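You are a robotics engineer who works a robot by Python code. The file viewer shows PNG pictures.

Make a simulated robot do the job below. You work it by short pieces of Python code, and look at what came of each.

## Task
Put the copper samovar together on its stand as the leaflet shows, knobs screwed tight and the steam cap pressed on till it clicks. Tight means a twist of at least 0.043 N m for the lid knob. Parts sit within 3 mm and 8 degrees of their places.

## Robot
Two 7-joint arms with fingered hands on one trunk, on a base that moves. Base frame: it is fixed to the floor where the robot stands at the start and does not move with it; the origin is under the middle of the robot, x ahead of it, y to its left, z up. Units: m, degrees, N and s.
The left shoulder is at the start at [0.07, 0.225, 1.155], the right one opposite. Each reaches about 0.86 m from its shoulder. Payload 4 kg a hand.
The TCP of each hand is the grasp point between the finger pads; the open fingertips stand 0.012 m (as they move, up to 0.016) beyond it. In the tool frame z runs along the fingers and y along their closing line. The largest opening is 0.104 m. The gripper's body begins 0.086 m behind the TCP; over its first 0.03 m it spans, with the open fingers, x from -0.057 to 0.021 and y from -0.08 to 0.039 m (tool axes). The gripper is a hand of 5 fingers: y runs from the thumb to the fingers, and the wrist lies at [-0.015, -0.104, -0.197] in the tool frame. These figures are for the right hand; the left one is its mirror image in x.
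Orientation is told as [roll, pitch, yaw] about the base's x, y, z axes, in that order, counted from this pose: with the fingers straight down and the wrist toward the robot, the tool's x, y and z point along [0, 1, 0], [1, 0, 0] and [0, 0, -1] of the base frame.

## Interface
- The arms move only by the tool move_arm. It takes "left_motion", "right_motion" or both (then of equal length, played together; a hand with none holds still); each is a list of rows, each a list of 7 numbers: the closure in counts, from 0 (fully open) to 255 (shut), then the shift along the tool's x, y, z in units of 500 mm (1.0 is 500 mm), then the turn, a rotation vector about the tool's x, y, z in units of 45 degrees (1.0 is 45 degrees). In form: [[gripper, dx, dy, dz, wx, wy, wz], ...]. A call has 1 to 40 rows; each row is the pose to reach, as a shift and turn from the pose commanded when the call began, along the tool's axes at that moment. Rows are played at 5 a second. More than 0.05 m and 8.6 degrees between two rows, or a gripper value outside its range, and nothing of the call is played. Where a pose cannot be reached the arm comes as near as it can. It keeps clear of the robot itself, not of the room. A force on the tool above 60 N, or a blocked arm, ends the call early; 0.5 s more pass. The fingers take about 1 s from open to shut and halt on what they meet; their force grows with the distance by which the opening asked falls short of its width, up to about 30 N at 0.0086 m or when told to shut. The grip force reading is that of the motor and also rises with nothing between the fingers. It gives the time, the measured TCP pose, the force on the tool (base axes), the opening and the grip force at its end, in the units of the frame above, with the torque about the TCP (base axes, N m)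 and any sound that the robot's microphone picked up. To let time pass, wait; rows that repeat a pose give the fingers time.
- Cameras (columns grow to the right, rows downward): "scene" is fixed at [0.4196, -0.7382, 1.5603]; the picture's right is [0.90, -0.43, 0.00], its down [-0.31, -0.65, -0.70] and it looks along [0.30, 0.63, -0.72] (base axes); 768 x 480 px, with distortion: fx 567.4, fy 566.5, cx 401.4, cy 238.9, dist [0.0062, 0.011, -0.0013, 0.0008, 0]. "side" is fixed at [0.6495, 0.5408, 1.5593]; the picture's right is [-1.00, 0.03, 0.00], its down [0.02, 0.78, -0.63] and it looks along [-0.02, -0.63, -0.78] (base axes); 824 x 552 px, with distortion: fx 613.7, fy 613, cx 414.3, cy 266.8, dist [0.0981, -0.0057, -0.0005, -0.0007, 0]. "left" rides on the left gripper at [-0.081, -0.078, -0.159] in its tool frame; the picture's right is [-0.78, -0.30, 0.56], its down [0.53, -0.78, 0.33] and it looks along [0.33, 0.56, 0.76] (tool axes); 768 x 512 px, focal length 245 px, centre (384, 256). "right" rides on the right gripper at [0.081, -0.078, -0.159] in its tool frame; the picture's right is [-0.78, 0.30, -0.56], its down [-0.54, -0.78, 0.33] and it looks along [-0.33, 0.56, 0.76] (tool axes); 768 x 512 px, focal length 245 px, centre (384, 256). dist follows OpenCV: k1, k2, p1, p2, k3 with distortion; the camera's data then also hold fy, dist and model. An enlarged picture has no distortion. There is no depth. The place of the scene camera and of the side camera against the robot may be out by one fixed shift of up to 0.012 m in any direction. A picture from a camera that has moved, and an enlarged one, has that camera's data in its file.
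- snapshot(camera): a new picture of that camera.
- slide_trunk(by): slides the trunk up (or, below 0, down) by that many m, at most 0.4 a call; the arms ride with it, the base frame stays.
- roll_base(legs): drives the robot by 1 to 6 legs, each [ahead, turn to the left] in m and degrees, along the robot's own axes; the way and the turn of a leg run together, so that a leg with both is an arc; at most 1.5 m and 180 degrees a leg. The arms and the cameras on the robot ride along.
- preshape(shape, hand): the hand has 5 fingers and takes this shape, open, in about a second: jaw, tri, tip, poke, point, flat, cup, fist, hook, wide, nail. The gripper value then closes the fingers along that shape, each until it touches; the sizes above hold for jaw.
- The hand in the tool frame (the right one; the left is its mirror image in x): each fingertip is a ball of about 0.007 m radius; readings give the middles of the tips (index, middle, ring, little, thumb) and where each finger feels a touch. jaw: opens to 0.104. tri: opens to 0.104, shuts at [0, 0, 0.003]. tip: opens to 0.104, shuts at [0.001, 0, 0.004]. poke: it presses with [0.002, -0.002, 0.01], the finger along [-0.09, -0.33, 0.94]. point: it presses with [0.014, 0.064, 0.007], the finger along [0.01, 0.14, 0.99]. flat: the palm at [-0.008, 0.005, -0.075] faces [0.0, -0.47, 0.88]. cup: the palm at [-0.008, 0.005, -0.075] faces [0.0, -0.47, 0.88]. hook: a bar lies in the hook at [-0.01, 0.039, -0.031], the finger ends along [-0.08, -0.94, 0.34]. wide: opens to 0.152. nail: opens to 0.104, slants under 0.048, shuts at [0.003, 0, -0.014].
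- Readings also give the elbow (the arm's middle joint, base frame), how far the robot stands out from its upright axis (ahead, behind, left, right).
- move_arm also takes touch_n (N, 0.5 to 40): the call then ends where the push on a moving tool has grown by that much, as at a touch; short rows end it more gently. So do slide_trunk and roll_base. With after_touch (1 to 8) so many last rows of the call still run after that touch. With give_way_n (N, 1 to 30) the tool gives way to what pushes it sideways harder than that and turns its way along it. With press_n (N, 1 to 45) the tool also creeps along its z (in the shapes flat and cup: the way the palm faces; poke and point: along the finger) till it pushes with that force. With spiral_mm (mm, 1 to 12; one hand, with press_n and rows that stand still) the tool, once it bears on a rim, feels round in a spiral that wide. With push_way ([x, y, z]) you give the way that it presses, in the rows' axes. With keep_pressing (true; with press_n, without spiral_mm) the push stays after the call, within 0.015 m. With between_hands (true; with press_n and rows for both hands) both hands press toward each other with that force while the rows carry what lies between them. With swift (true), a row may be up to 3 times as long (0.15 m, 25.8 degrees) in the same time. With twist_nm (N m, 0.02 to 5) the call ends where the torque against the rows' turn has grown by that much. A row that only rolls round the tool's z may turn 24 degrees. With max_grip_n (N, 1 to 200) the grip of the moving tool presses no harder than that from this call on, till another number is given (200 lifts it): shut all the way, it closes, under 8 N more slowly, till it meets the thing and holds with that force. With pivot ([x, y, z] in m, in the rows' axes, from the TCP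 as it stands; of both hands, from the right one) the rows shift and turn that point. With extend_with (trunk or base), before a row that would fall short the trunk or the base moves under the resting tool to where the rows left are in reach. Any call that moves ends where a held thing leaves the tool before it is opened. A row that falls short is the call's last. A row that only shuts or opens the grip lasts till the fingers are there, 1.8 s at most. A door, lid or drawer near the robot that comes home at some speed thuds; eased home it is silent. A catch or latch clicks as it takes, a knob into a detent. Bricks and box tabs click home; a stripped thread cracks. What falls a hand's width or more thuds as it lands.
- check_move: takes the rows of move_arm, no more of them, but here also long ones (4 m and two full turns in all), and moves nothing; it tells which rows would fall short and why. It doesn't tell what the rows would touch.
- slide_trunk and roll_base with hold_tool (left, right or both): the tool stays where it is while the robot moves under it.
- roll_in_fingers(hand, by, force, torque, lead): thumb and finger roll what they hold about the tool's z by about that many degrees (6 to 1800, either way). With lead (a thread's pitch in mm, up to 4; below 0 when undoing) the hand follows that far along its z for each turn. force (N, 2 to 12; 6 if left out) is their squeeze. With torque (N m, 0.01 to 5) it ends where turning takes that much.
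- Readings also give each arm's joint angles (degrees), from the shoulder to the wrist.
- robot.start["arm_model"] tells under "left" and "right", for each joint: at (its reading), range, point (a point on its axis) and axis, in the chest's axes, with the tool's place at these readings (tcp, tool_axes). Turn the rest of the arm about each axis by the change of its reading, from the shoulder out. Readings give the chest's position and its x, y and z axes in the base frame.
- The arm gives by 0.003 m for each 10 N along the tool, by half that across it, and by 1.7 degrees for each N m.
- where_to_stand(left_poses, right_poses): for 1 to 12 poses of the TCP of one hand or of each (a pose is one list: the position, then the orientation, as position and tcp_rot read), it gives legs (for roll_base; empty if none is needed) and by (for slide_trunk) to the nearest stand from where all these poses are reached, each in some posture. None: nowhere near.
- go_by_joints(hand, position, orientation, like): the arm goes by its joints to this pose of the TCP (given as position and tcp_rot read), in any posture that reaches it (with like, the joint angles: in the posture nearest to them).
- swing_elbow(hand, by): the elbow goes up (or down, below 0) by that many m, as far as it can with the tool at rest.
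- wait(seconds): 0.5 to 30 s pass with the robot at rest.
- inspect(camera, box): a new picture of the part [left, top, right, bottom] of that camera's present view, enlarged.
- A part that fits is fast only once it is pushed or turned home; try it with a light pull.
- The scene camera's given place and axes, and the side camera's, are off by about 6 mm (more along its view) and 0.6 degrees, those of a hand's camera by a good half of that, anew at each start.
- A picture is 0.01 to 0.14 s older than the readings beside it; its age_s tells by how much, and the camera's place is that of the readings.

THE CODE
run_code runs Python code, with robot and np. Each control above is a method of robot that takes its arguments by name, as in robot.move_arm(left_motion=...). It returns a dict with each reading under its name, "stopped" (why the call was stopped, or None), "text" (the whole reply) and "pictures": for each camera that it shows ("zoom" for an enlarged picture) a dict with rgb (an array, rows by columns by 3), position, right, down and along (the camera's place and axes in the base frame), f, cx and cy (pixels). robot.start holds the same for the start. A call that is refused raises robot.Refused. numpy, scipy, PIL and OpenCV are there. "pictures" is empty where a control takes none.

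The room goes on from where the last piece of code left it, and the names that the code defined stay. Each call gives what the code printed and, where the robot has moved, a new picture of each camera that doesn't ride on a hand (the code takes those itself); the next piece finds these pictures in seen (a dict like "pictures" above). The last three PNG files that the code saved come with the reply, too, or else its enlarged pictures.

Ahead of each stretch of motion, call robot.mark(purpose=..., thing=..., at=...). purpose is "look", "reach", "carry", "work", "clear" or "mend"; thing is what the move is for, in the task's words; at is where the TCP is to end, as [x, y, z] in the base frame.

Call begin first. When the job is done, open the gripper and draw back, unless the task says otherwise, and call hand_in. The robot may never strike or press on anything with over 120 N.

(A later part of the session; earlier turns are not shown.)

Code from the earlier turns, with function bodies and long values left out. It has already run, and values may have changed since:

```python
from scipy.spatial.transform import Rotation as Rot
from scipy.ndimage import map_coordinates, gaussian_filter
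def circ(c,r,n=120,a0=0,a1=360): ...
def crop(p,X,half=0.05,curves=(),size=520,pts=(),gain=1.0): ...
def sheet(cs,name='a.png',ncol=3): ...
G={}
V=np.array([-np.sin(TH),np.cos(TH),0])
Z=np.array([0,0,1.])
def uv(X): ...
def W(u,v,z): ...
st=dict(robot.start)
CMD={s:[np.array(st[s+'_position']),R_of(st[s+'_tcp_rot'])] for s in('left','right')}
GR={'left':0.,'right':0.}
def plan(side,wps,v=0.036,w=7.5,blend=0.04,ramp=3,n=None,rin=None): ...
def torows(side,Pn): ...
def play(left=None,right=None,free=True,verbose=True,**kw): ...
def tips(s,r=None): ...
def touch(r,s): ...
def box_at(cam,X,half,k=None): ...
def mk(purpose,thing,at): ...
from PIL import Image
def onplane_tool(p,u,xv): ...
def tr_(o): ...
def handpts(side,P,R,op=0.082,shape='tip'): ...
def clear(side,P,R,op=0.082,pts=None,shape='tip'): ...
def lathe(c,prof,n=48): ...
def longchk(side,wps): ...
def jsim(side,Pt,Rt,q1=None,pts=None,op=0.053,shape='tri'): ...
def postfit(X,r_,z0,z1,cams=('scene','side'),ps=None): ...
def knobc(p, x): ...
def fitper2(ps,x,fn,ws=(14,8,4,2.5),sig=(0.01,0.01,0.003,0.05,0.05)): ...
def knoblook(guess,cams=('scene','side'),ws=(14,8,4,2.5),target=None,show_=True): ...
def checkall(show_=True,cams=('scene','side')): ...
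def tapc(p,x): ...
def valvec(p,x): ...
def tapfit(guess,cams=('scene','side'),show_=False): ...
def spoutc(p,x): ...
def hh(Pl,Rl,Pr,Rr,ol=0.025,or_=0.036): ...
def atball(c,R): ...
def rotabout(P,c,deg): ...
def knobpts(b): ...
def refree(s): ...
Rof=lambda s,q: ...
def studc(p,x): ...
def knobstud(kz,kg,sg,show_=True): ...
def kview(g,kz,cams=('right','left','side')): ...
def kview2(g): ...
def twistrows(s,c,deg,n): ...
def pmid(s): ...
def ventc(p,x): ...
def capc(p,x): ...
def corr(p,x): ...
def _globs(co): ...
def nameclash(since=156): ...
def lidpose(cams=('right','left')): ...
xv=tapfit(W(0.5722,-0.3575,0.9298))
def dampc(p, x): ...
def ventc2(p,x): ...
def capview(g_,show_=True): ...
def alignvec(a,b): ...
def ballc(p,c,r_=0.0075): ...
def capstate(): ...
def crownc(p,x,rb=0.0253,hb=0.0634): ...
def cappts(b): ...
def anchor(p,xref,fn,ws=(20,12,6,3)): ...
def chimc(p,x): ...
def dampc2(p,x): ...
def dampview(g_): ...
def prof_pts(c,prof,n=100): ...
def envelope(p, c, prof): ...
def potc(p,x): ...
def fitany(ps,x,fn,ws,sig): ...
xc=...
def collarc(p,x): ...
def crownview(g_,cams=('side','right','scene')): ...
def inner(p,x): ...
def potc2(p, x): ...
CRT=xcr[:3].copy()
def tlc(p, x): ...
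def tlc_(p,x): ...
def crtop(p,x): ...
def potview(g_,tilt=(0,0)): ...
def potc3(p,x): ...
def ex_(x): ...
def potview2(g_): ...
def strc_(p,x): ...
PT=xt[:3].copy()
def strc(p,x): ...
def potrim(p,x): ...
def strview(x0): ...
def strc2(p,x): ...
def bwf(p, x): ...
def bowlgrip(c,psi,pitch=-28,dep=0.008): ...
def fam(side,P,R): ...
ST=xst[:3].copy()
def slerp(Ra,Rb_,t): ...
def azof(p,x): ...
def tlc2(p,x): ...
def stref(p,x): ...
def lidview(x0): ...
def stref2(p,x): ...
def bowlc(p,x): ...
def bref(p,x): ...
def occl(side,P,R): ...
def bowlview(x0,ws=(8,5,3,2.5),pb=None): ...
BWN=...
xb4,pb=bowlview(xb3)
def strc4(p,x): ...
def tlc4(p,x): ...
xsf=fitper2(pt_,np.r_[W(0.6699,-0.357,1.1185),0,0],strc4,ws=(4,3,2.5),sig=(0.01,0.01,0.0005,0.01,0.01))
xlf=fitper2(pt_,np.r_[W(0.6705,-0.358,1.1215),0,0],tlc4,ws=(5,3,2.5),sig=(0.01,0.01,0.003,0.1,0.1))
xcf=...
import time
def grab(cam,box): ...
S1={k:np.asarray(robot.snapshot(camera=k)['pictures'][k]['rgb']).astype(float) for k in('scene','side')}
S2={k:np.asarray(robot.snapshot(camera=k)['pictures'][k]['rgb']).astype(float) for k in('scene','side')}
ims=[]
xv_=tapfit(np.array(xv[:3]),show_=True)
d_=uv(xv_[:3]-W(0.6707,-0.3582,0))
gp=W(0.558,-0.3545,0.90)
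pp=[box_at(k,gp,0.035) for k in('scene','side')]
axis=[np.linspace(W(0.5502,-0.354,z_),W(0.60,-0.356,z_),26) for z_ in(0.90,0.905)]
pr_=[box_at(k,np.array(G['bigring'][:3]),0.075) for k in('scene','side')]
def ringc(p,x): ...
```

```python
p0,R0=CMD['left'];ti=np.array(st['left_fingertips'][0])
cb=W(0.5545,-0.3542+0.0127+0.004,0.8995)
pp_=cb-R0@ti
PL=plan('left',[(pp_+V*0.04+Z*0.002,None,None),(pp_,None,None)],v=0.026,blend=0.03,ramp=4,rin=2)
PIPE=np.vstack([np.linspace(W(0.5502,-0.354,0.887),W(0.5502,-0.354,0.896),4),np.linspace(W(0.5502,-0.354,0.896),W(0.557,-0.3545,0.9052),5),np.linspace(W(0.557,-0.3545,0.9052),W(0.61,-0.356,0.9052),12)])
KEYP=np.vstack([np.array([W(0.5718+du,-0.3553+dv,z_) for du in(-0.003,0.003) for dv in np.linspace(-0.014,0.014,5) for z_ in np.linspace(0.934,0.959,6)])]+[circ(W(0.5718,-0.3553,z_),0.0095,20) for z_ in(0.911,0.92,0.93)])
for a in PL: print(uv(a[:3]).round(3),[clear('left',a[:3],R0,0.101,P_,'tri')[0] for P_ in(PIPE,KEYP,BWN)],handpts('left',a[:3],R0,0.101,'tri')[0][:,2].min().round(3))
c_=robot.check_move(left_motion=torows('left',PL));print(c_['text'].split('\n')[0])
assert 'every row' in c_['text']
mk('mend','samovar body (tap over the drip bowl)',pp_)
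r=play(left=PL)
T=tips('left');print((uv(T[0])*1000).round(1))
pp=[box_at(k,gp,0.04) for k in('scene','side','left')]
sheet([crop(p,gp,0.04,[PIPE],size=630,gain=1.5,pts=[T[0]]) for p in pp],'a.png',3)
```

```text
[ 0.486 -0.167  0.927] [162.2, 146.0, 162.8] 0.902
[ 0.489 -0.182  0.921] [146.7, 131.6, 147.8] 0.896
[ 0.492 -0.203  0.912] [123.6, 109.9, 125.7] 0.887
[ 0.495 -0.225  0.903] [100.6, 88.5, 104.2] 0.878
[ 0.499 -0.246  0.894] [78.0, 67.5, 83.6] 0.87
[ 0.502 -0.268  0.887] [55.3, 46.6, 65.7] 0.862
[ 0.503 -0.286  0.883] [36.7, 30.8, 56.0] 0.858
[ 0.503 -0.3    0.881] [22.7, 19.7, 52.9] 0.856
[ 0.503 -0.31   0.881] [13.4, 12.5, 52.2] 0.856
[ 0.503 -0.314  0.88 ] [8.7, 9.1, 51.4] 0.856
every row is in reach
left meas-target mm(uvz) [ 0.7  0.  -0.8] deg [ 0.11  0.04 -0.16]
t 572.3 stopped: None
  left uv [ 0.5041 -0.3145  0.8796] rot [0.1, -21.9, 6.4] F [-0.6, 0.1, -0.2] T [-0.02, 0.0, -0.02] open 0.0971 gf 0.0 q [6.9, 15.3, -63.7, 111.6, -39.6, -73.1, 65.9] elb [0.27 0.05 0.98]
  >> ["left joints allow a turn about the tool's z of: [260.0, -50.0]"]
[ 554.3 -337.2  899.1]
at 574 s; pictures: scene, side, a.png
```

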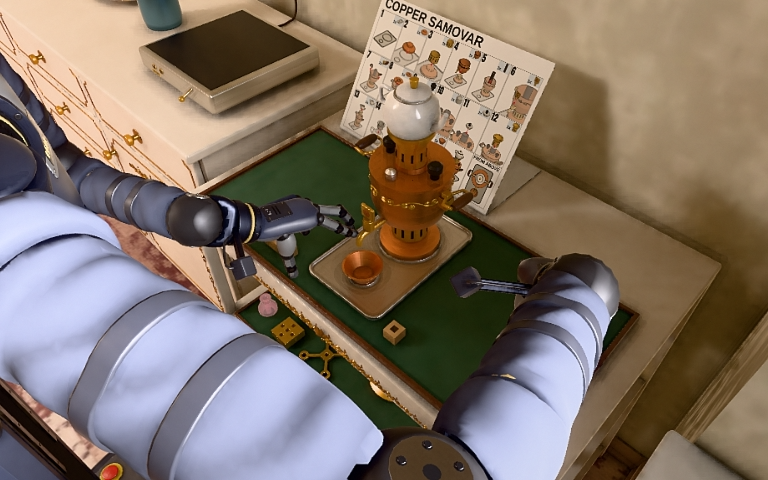

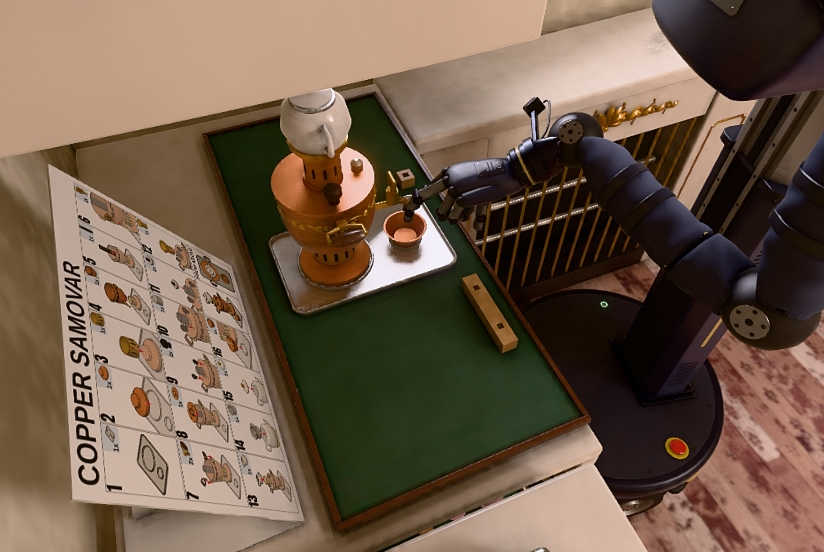

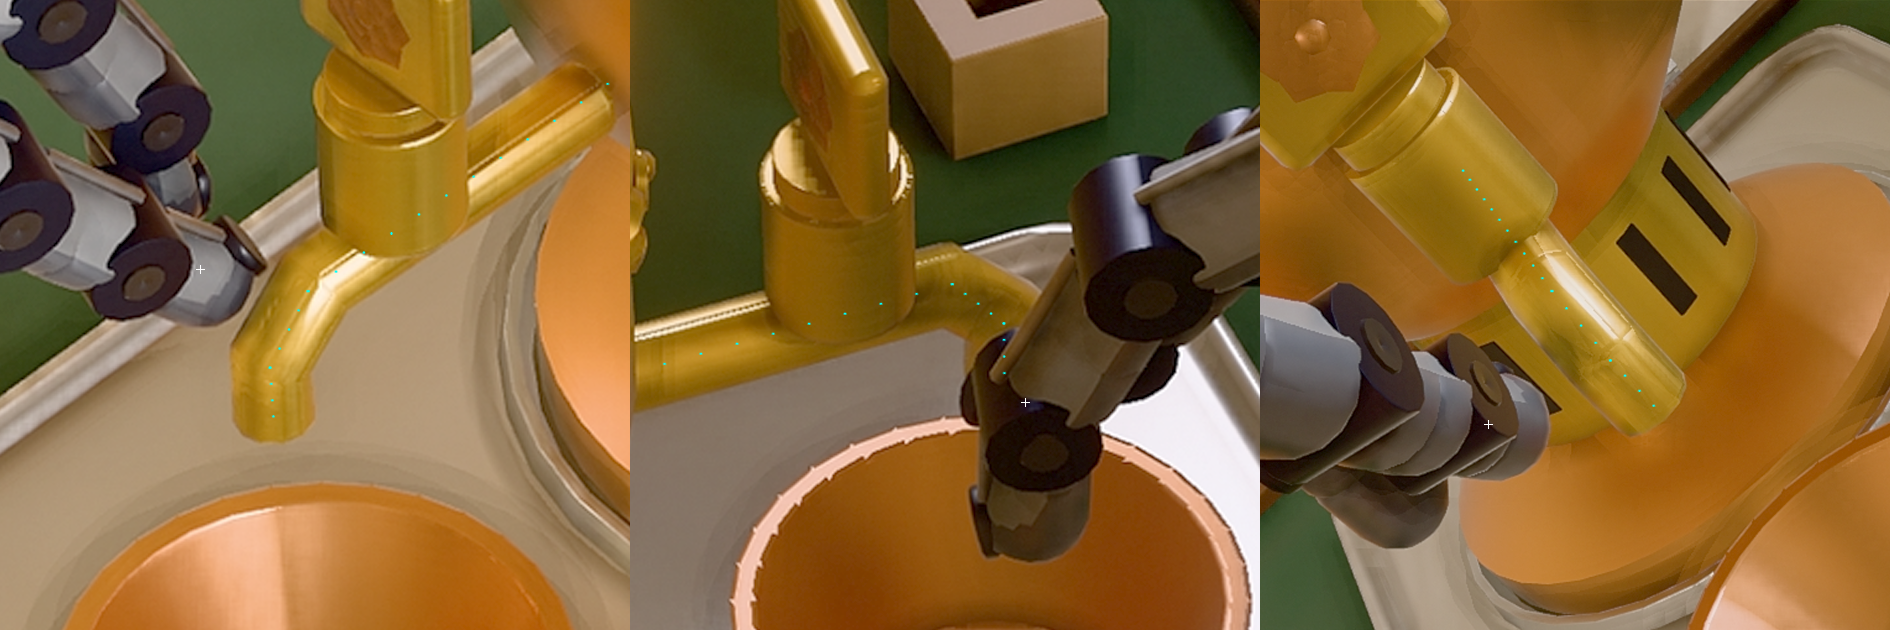

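```python
p0=CMD['left'][0];pe=p0-V*0.0085
PL=plan('left',[(pe,None,None)],v=0.0015,ramp=1)
mk('mend','samovar body (tap over the drip bowl)',pe)
r=play(left=PL,touch_n=6)
touch(r,'left')
print('valve',end=' ');x_=tapfit(xv_[:3]-V*0.0015)
T=tips('left');print((uv(T[0])*1000).round(1))
L,F=checkall(False)
pp=[box_at(k,gp,0.04) for k in('scene','side','left')]
sheet([crop(p,gp,0.04,[PIPE],size=630,gain=1.5,pts=[T[0]]) for p in pp],'a.png',3)
```

```text
left meas-target mm(uvz) [-0.2  0.8 -0.4] deg [0.01 0.15 0.16]
t 576.6 stopped: None
  left uv [ 0.5034 -0.3221  0.8797] rot [0.0, -21.8, 6.7] F [-0.7, 1.3, -0.5] T [0.01, -0.03, 0.07] open 0.0971 gf 0.0 q [7.2, 13.8, -63.8, 110.3, -39.9, -73.2, 65.8] elb [0.27 0.04 0.99]
  >> ["left joints allow a turn about the tool's z of: [260.0, -40.0]"]
   left_fingertips: [[-0.0076, 0.0566, 0.004], [0.0088, 0.0588, 0.0045], [0.0247, -0.0067, -0.0547], [0.0362, -0.0089, -0.0619], [0.0001, -0.0591, 0.0007]]
   left_touch: [[-0.0139, 0.0579, 0.0016], -, -, -, -]
valve fit [ 0.5717 -0.3572  0.9302] tilt [-0. -0.] inl 0.91
[ 553.6 -343.5  897. ]
lid fit uvz [ 0.671  -0.3583  0.9955] tilt about u,v deg [0.14 0.05] inl 0.71 319
foot fit uvz [ 0.6709 -0.3578  0.8237] tilt about u,v deg [0.09 0.09] inl 0.84 143
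at 577 s; pictures: scene, side, a.png
```

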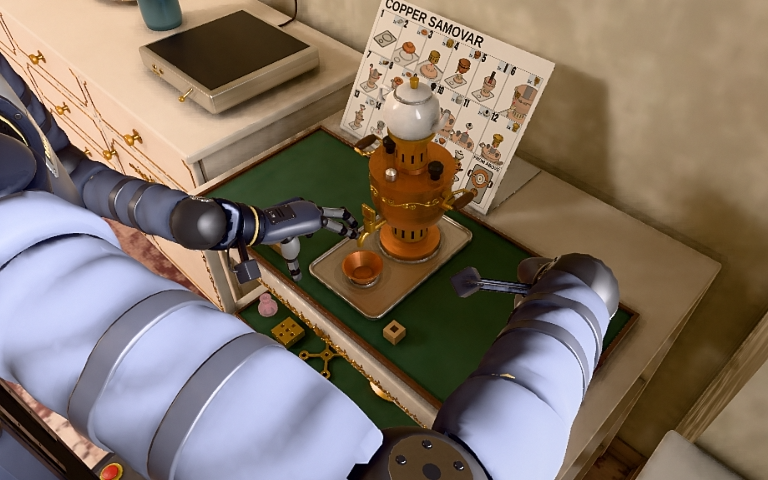

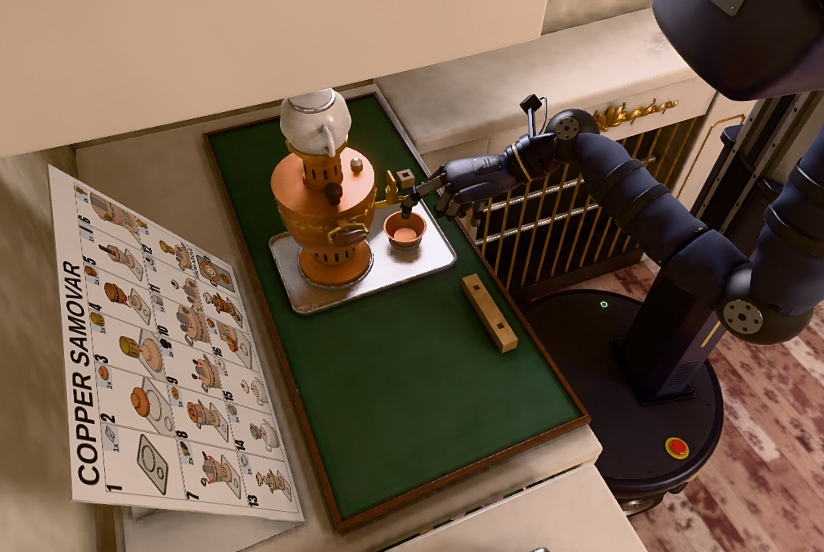

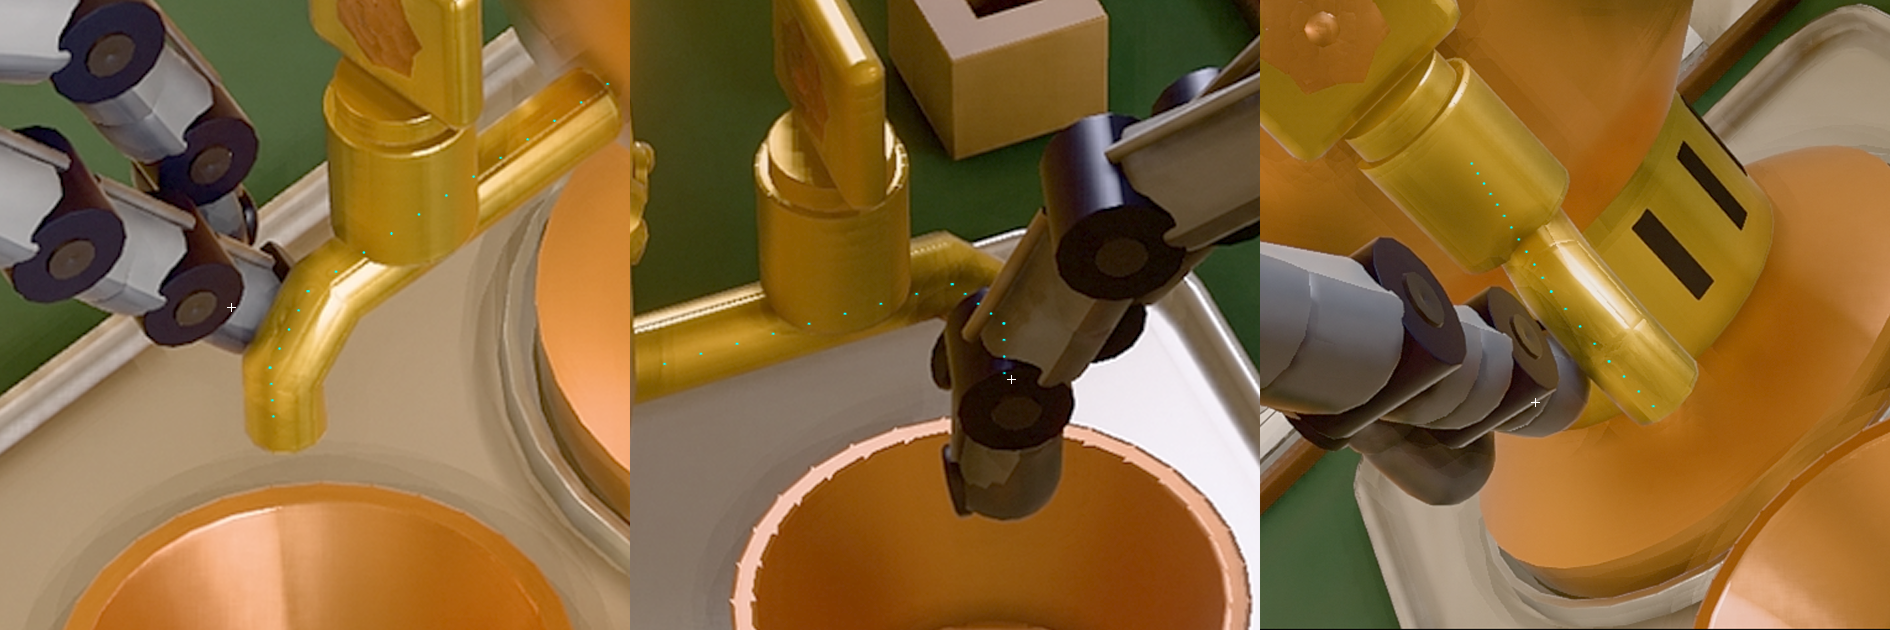

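```python
p0=CMD['left'][0];pLe=W(0.485,-0.16,0.93)
PL=plan('left',[(p0+V*0.04,None,None),(pLe,None,None)],v=0.03,blend=0.03,ramp=3)
mk('clear','samovar',pLe)
r=play(left=PL)
print('valve',end=' ');x_=tapfit(x_[:3])
L,F=checkall(False)
pc=[box_at(k,xc[:3]+Z*0.008,0.025) for k in('scene','side')]
print('cap',end=' ');xcp=fitper2(pc,np.r_[xc[:3]-V*0.001,0,0],capc,ws=(8,4,2.5),sig=(0.003,0.003,0.003,0.05,0.05))
for s_ in(1,-1):
    g_=W(0.671,-0.3583+s_*0.049,0.9877)
    pk=[box_at(k,g_+Z*0.013,0.03) for k in(('side','scene') if s_>0 else('scene',))]
    print('knob',s_,end=' ');fitper2(pk,np.r_[g_,0,0],knobc,ws=(16,10,6,3),sig=(0.005,0.005,0.002 if s_>0 else 0.0003,0.02,0.02))
print('bowl',end=' ');xb5,pb=bowlview(xb4)
pt_=[box_at(k,ST-Z*0.02,0.07) for k in('scene','side')]
print('strainer',end=' ');fitper2(pt_,xsf,strc4,ws=(4,3,2.5),sig=(0.01,0.01,0.0005,0.01,0.01))
print('pot lid',end=' ');fitper2(pt_,xlf,tlc4,ws=(5,3,2.5),sig=(0.01,0.01,0.003,0.1,0.1))
def belly(p,x):
    a=azof(p,x);return [circ(x[:3]-Z*0.0341,0.0436,12,a-92,a-70),circ(x[:3]-Z*0.0341,0.0436,12,a+70,a+92)]
print('teapot',end=' ');fitper2(pt_,np.r_[PT,0,0],belly,ws=(6,4,2.5),sig=(0.01,0.01,0.0002,0.001,0.001))
pc_=[box_at(k,CRT-Z*0.02,0.06) for k in('scene','side')]
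print('crown',end=' ');fitper2(pc_,xcf,lambda p,x:[circ([0,0,0],0.038,60,azof(p,x)-75,azof(p,x)+75)@Rot.from_rotvec([x[3],x[4],0]).as_matrix().T+x[:3]]+crownc(p,x)[2:],ws=(5,3,2.5),sig=(0.01,0.01,0.003,0.1,0.1))
pw_=[box_at(k,W(0.64,-0.358,0.97),0.18) for k in('scene','side')]
sheet([crop(p,W(0.64,-0.358,0.97),0.18,[],size=950,gain=1.5) for p in pw_],'a.png',2)
```

```text
left meas-target mm(uvz) [ 0.5 -0.2  0.4] deg [-0.02 -0.   -0.2 ]
t 579.1 stopped: None
  left uv [ 0.4855 -0.1602  0.9304] rot [0.0, -21.9, 6.4] F [-0.8, -0.7, -0.4] T [0.02, 0.01, 0.01] open 0.0957 gf 0.1 q [-2.8, 44.6, -56.0, 137.3, -33.4, -71.1, 70.1] elb [0.26 0.2  1.06]
  >> ["left joints allow a turn about the tool's z of: [320.0, -100.0]"]
valve fit [ 0.5717 -0.3575  0.9303] tilt [-0.  0.] inl 0.9
lid fit uvz [ 0.671  -0.3583  0.9955] tilt about u,v deg [0.06 0.06] inl 0.72 316
foot fit uvz [ 0.6708 -0.3583  0.8228] tilt about u,v deg [ 0.27 -0.14] inl 0.68 142
cap fit [ 0.622  -0.3583  0.9884] tilt [0.6 0.3] inl 0.88
knob 1 fit [ 0.671  -0.3093  0.988 ] tilt [0.1 0.4] inl 0.83
knob -1 fit [ 0.6713 -0.4073  0.9877] tilt [-0.8  0.8] inl 0.88
bowl fit [ 0.5507 -0.3583  0.8393] tilt [-0.1  0.4] inl 0.79
foot off [ 0.1  0.6 -4.5]
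strainer fit [ 0.6699 -0.3575  1.1187] tilt [-0.2 -0.4] inl 0.81
pot lid fit [ 0.671  -0.3584  1.1213] tilt [-0.2  0.2] inl 0.73
teapot fit [ 0.6695 -0.3567  1.1151] tilt [0. 0.] inl 0.77
crown fit [ 0.6695 -0.3572  1.0596] tilt [-0.   0.2] inl 0.81
at 593 s; pictures: scene, side, a.png
```

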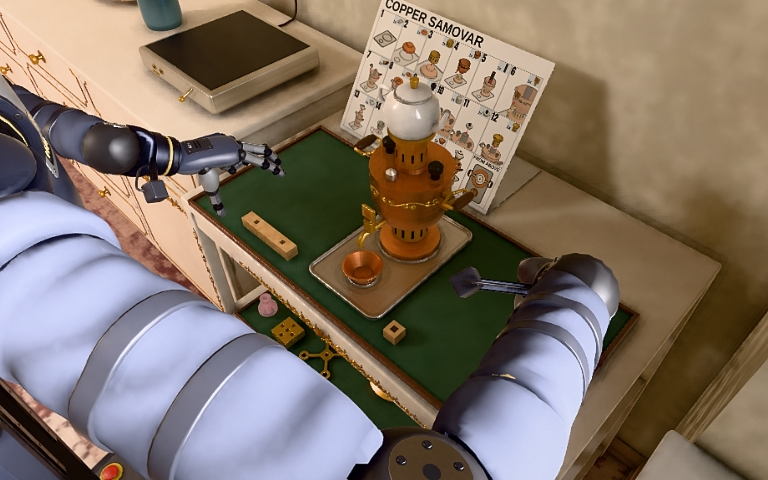

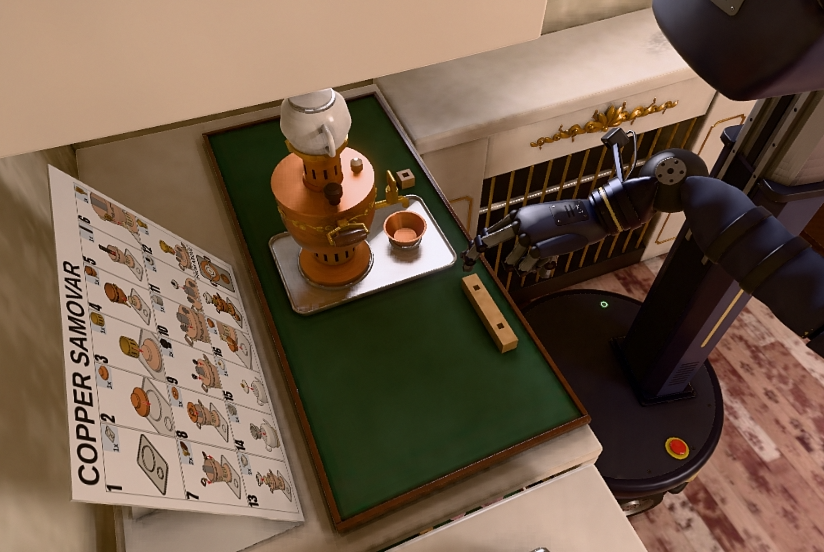

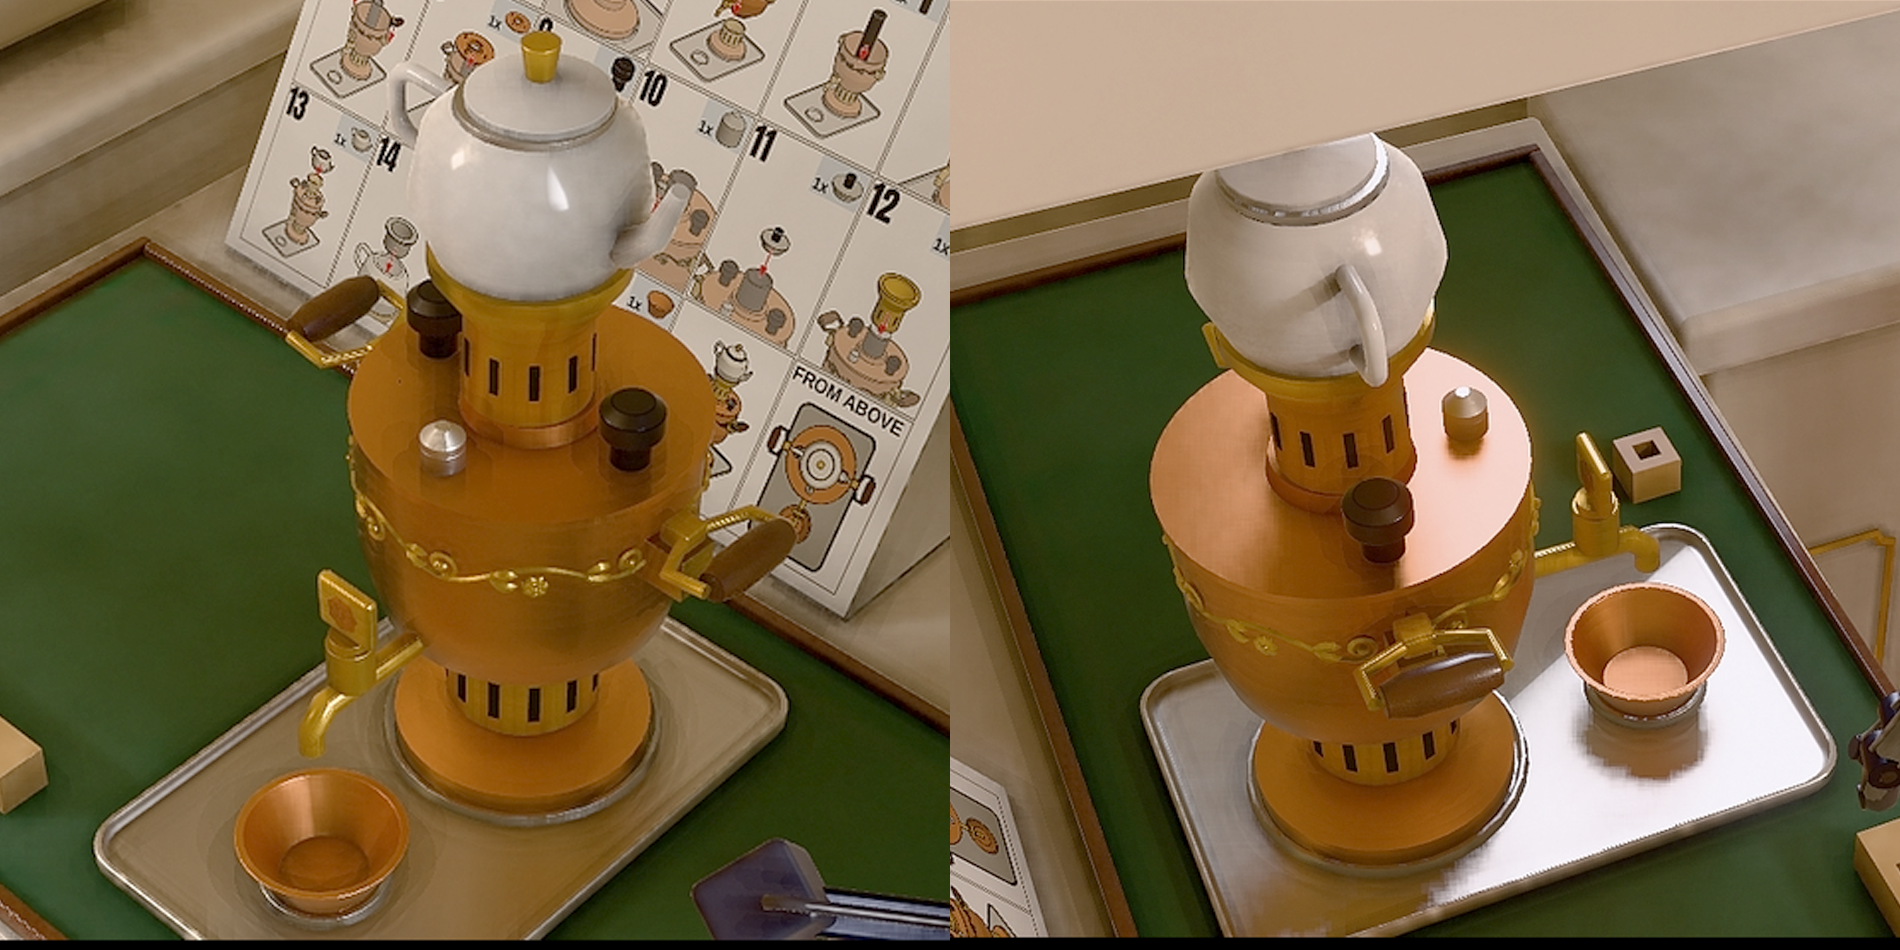

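Request:
hand_in()

```text
Handed in.
```

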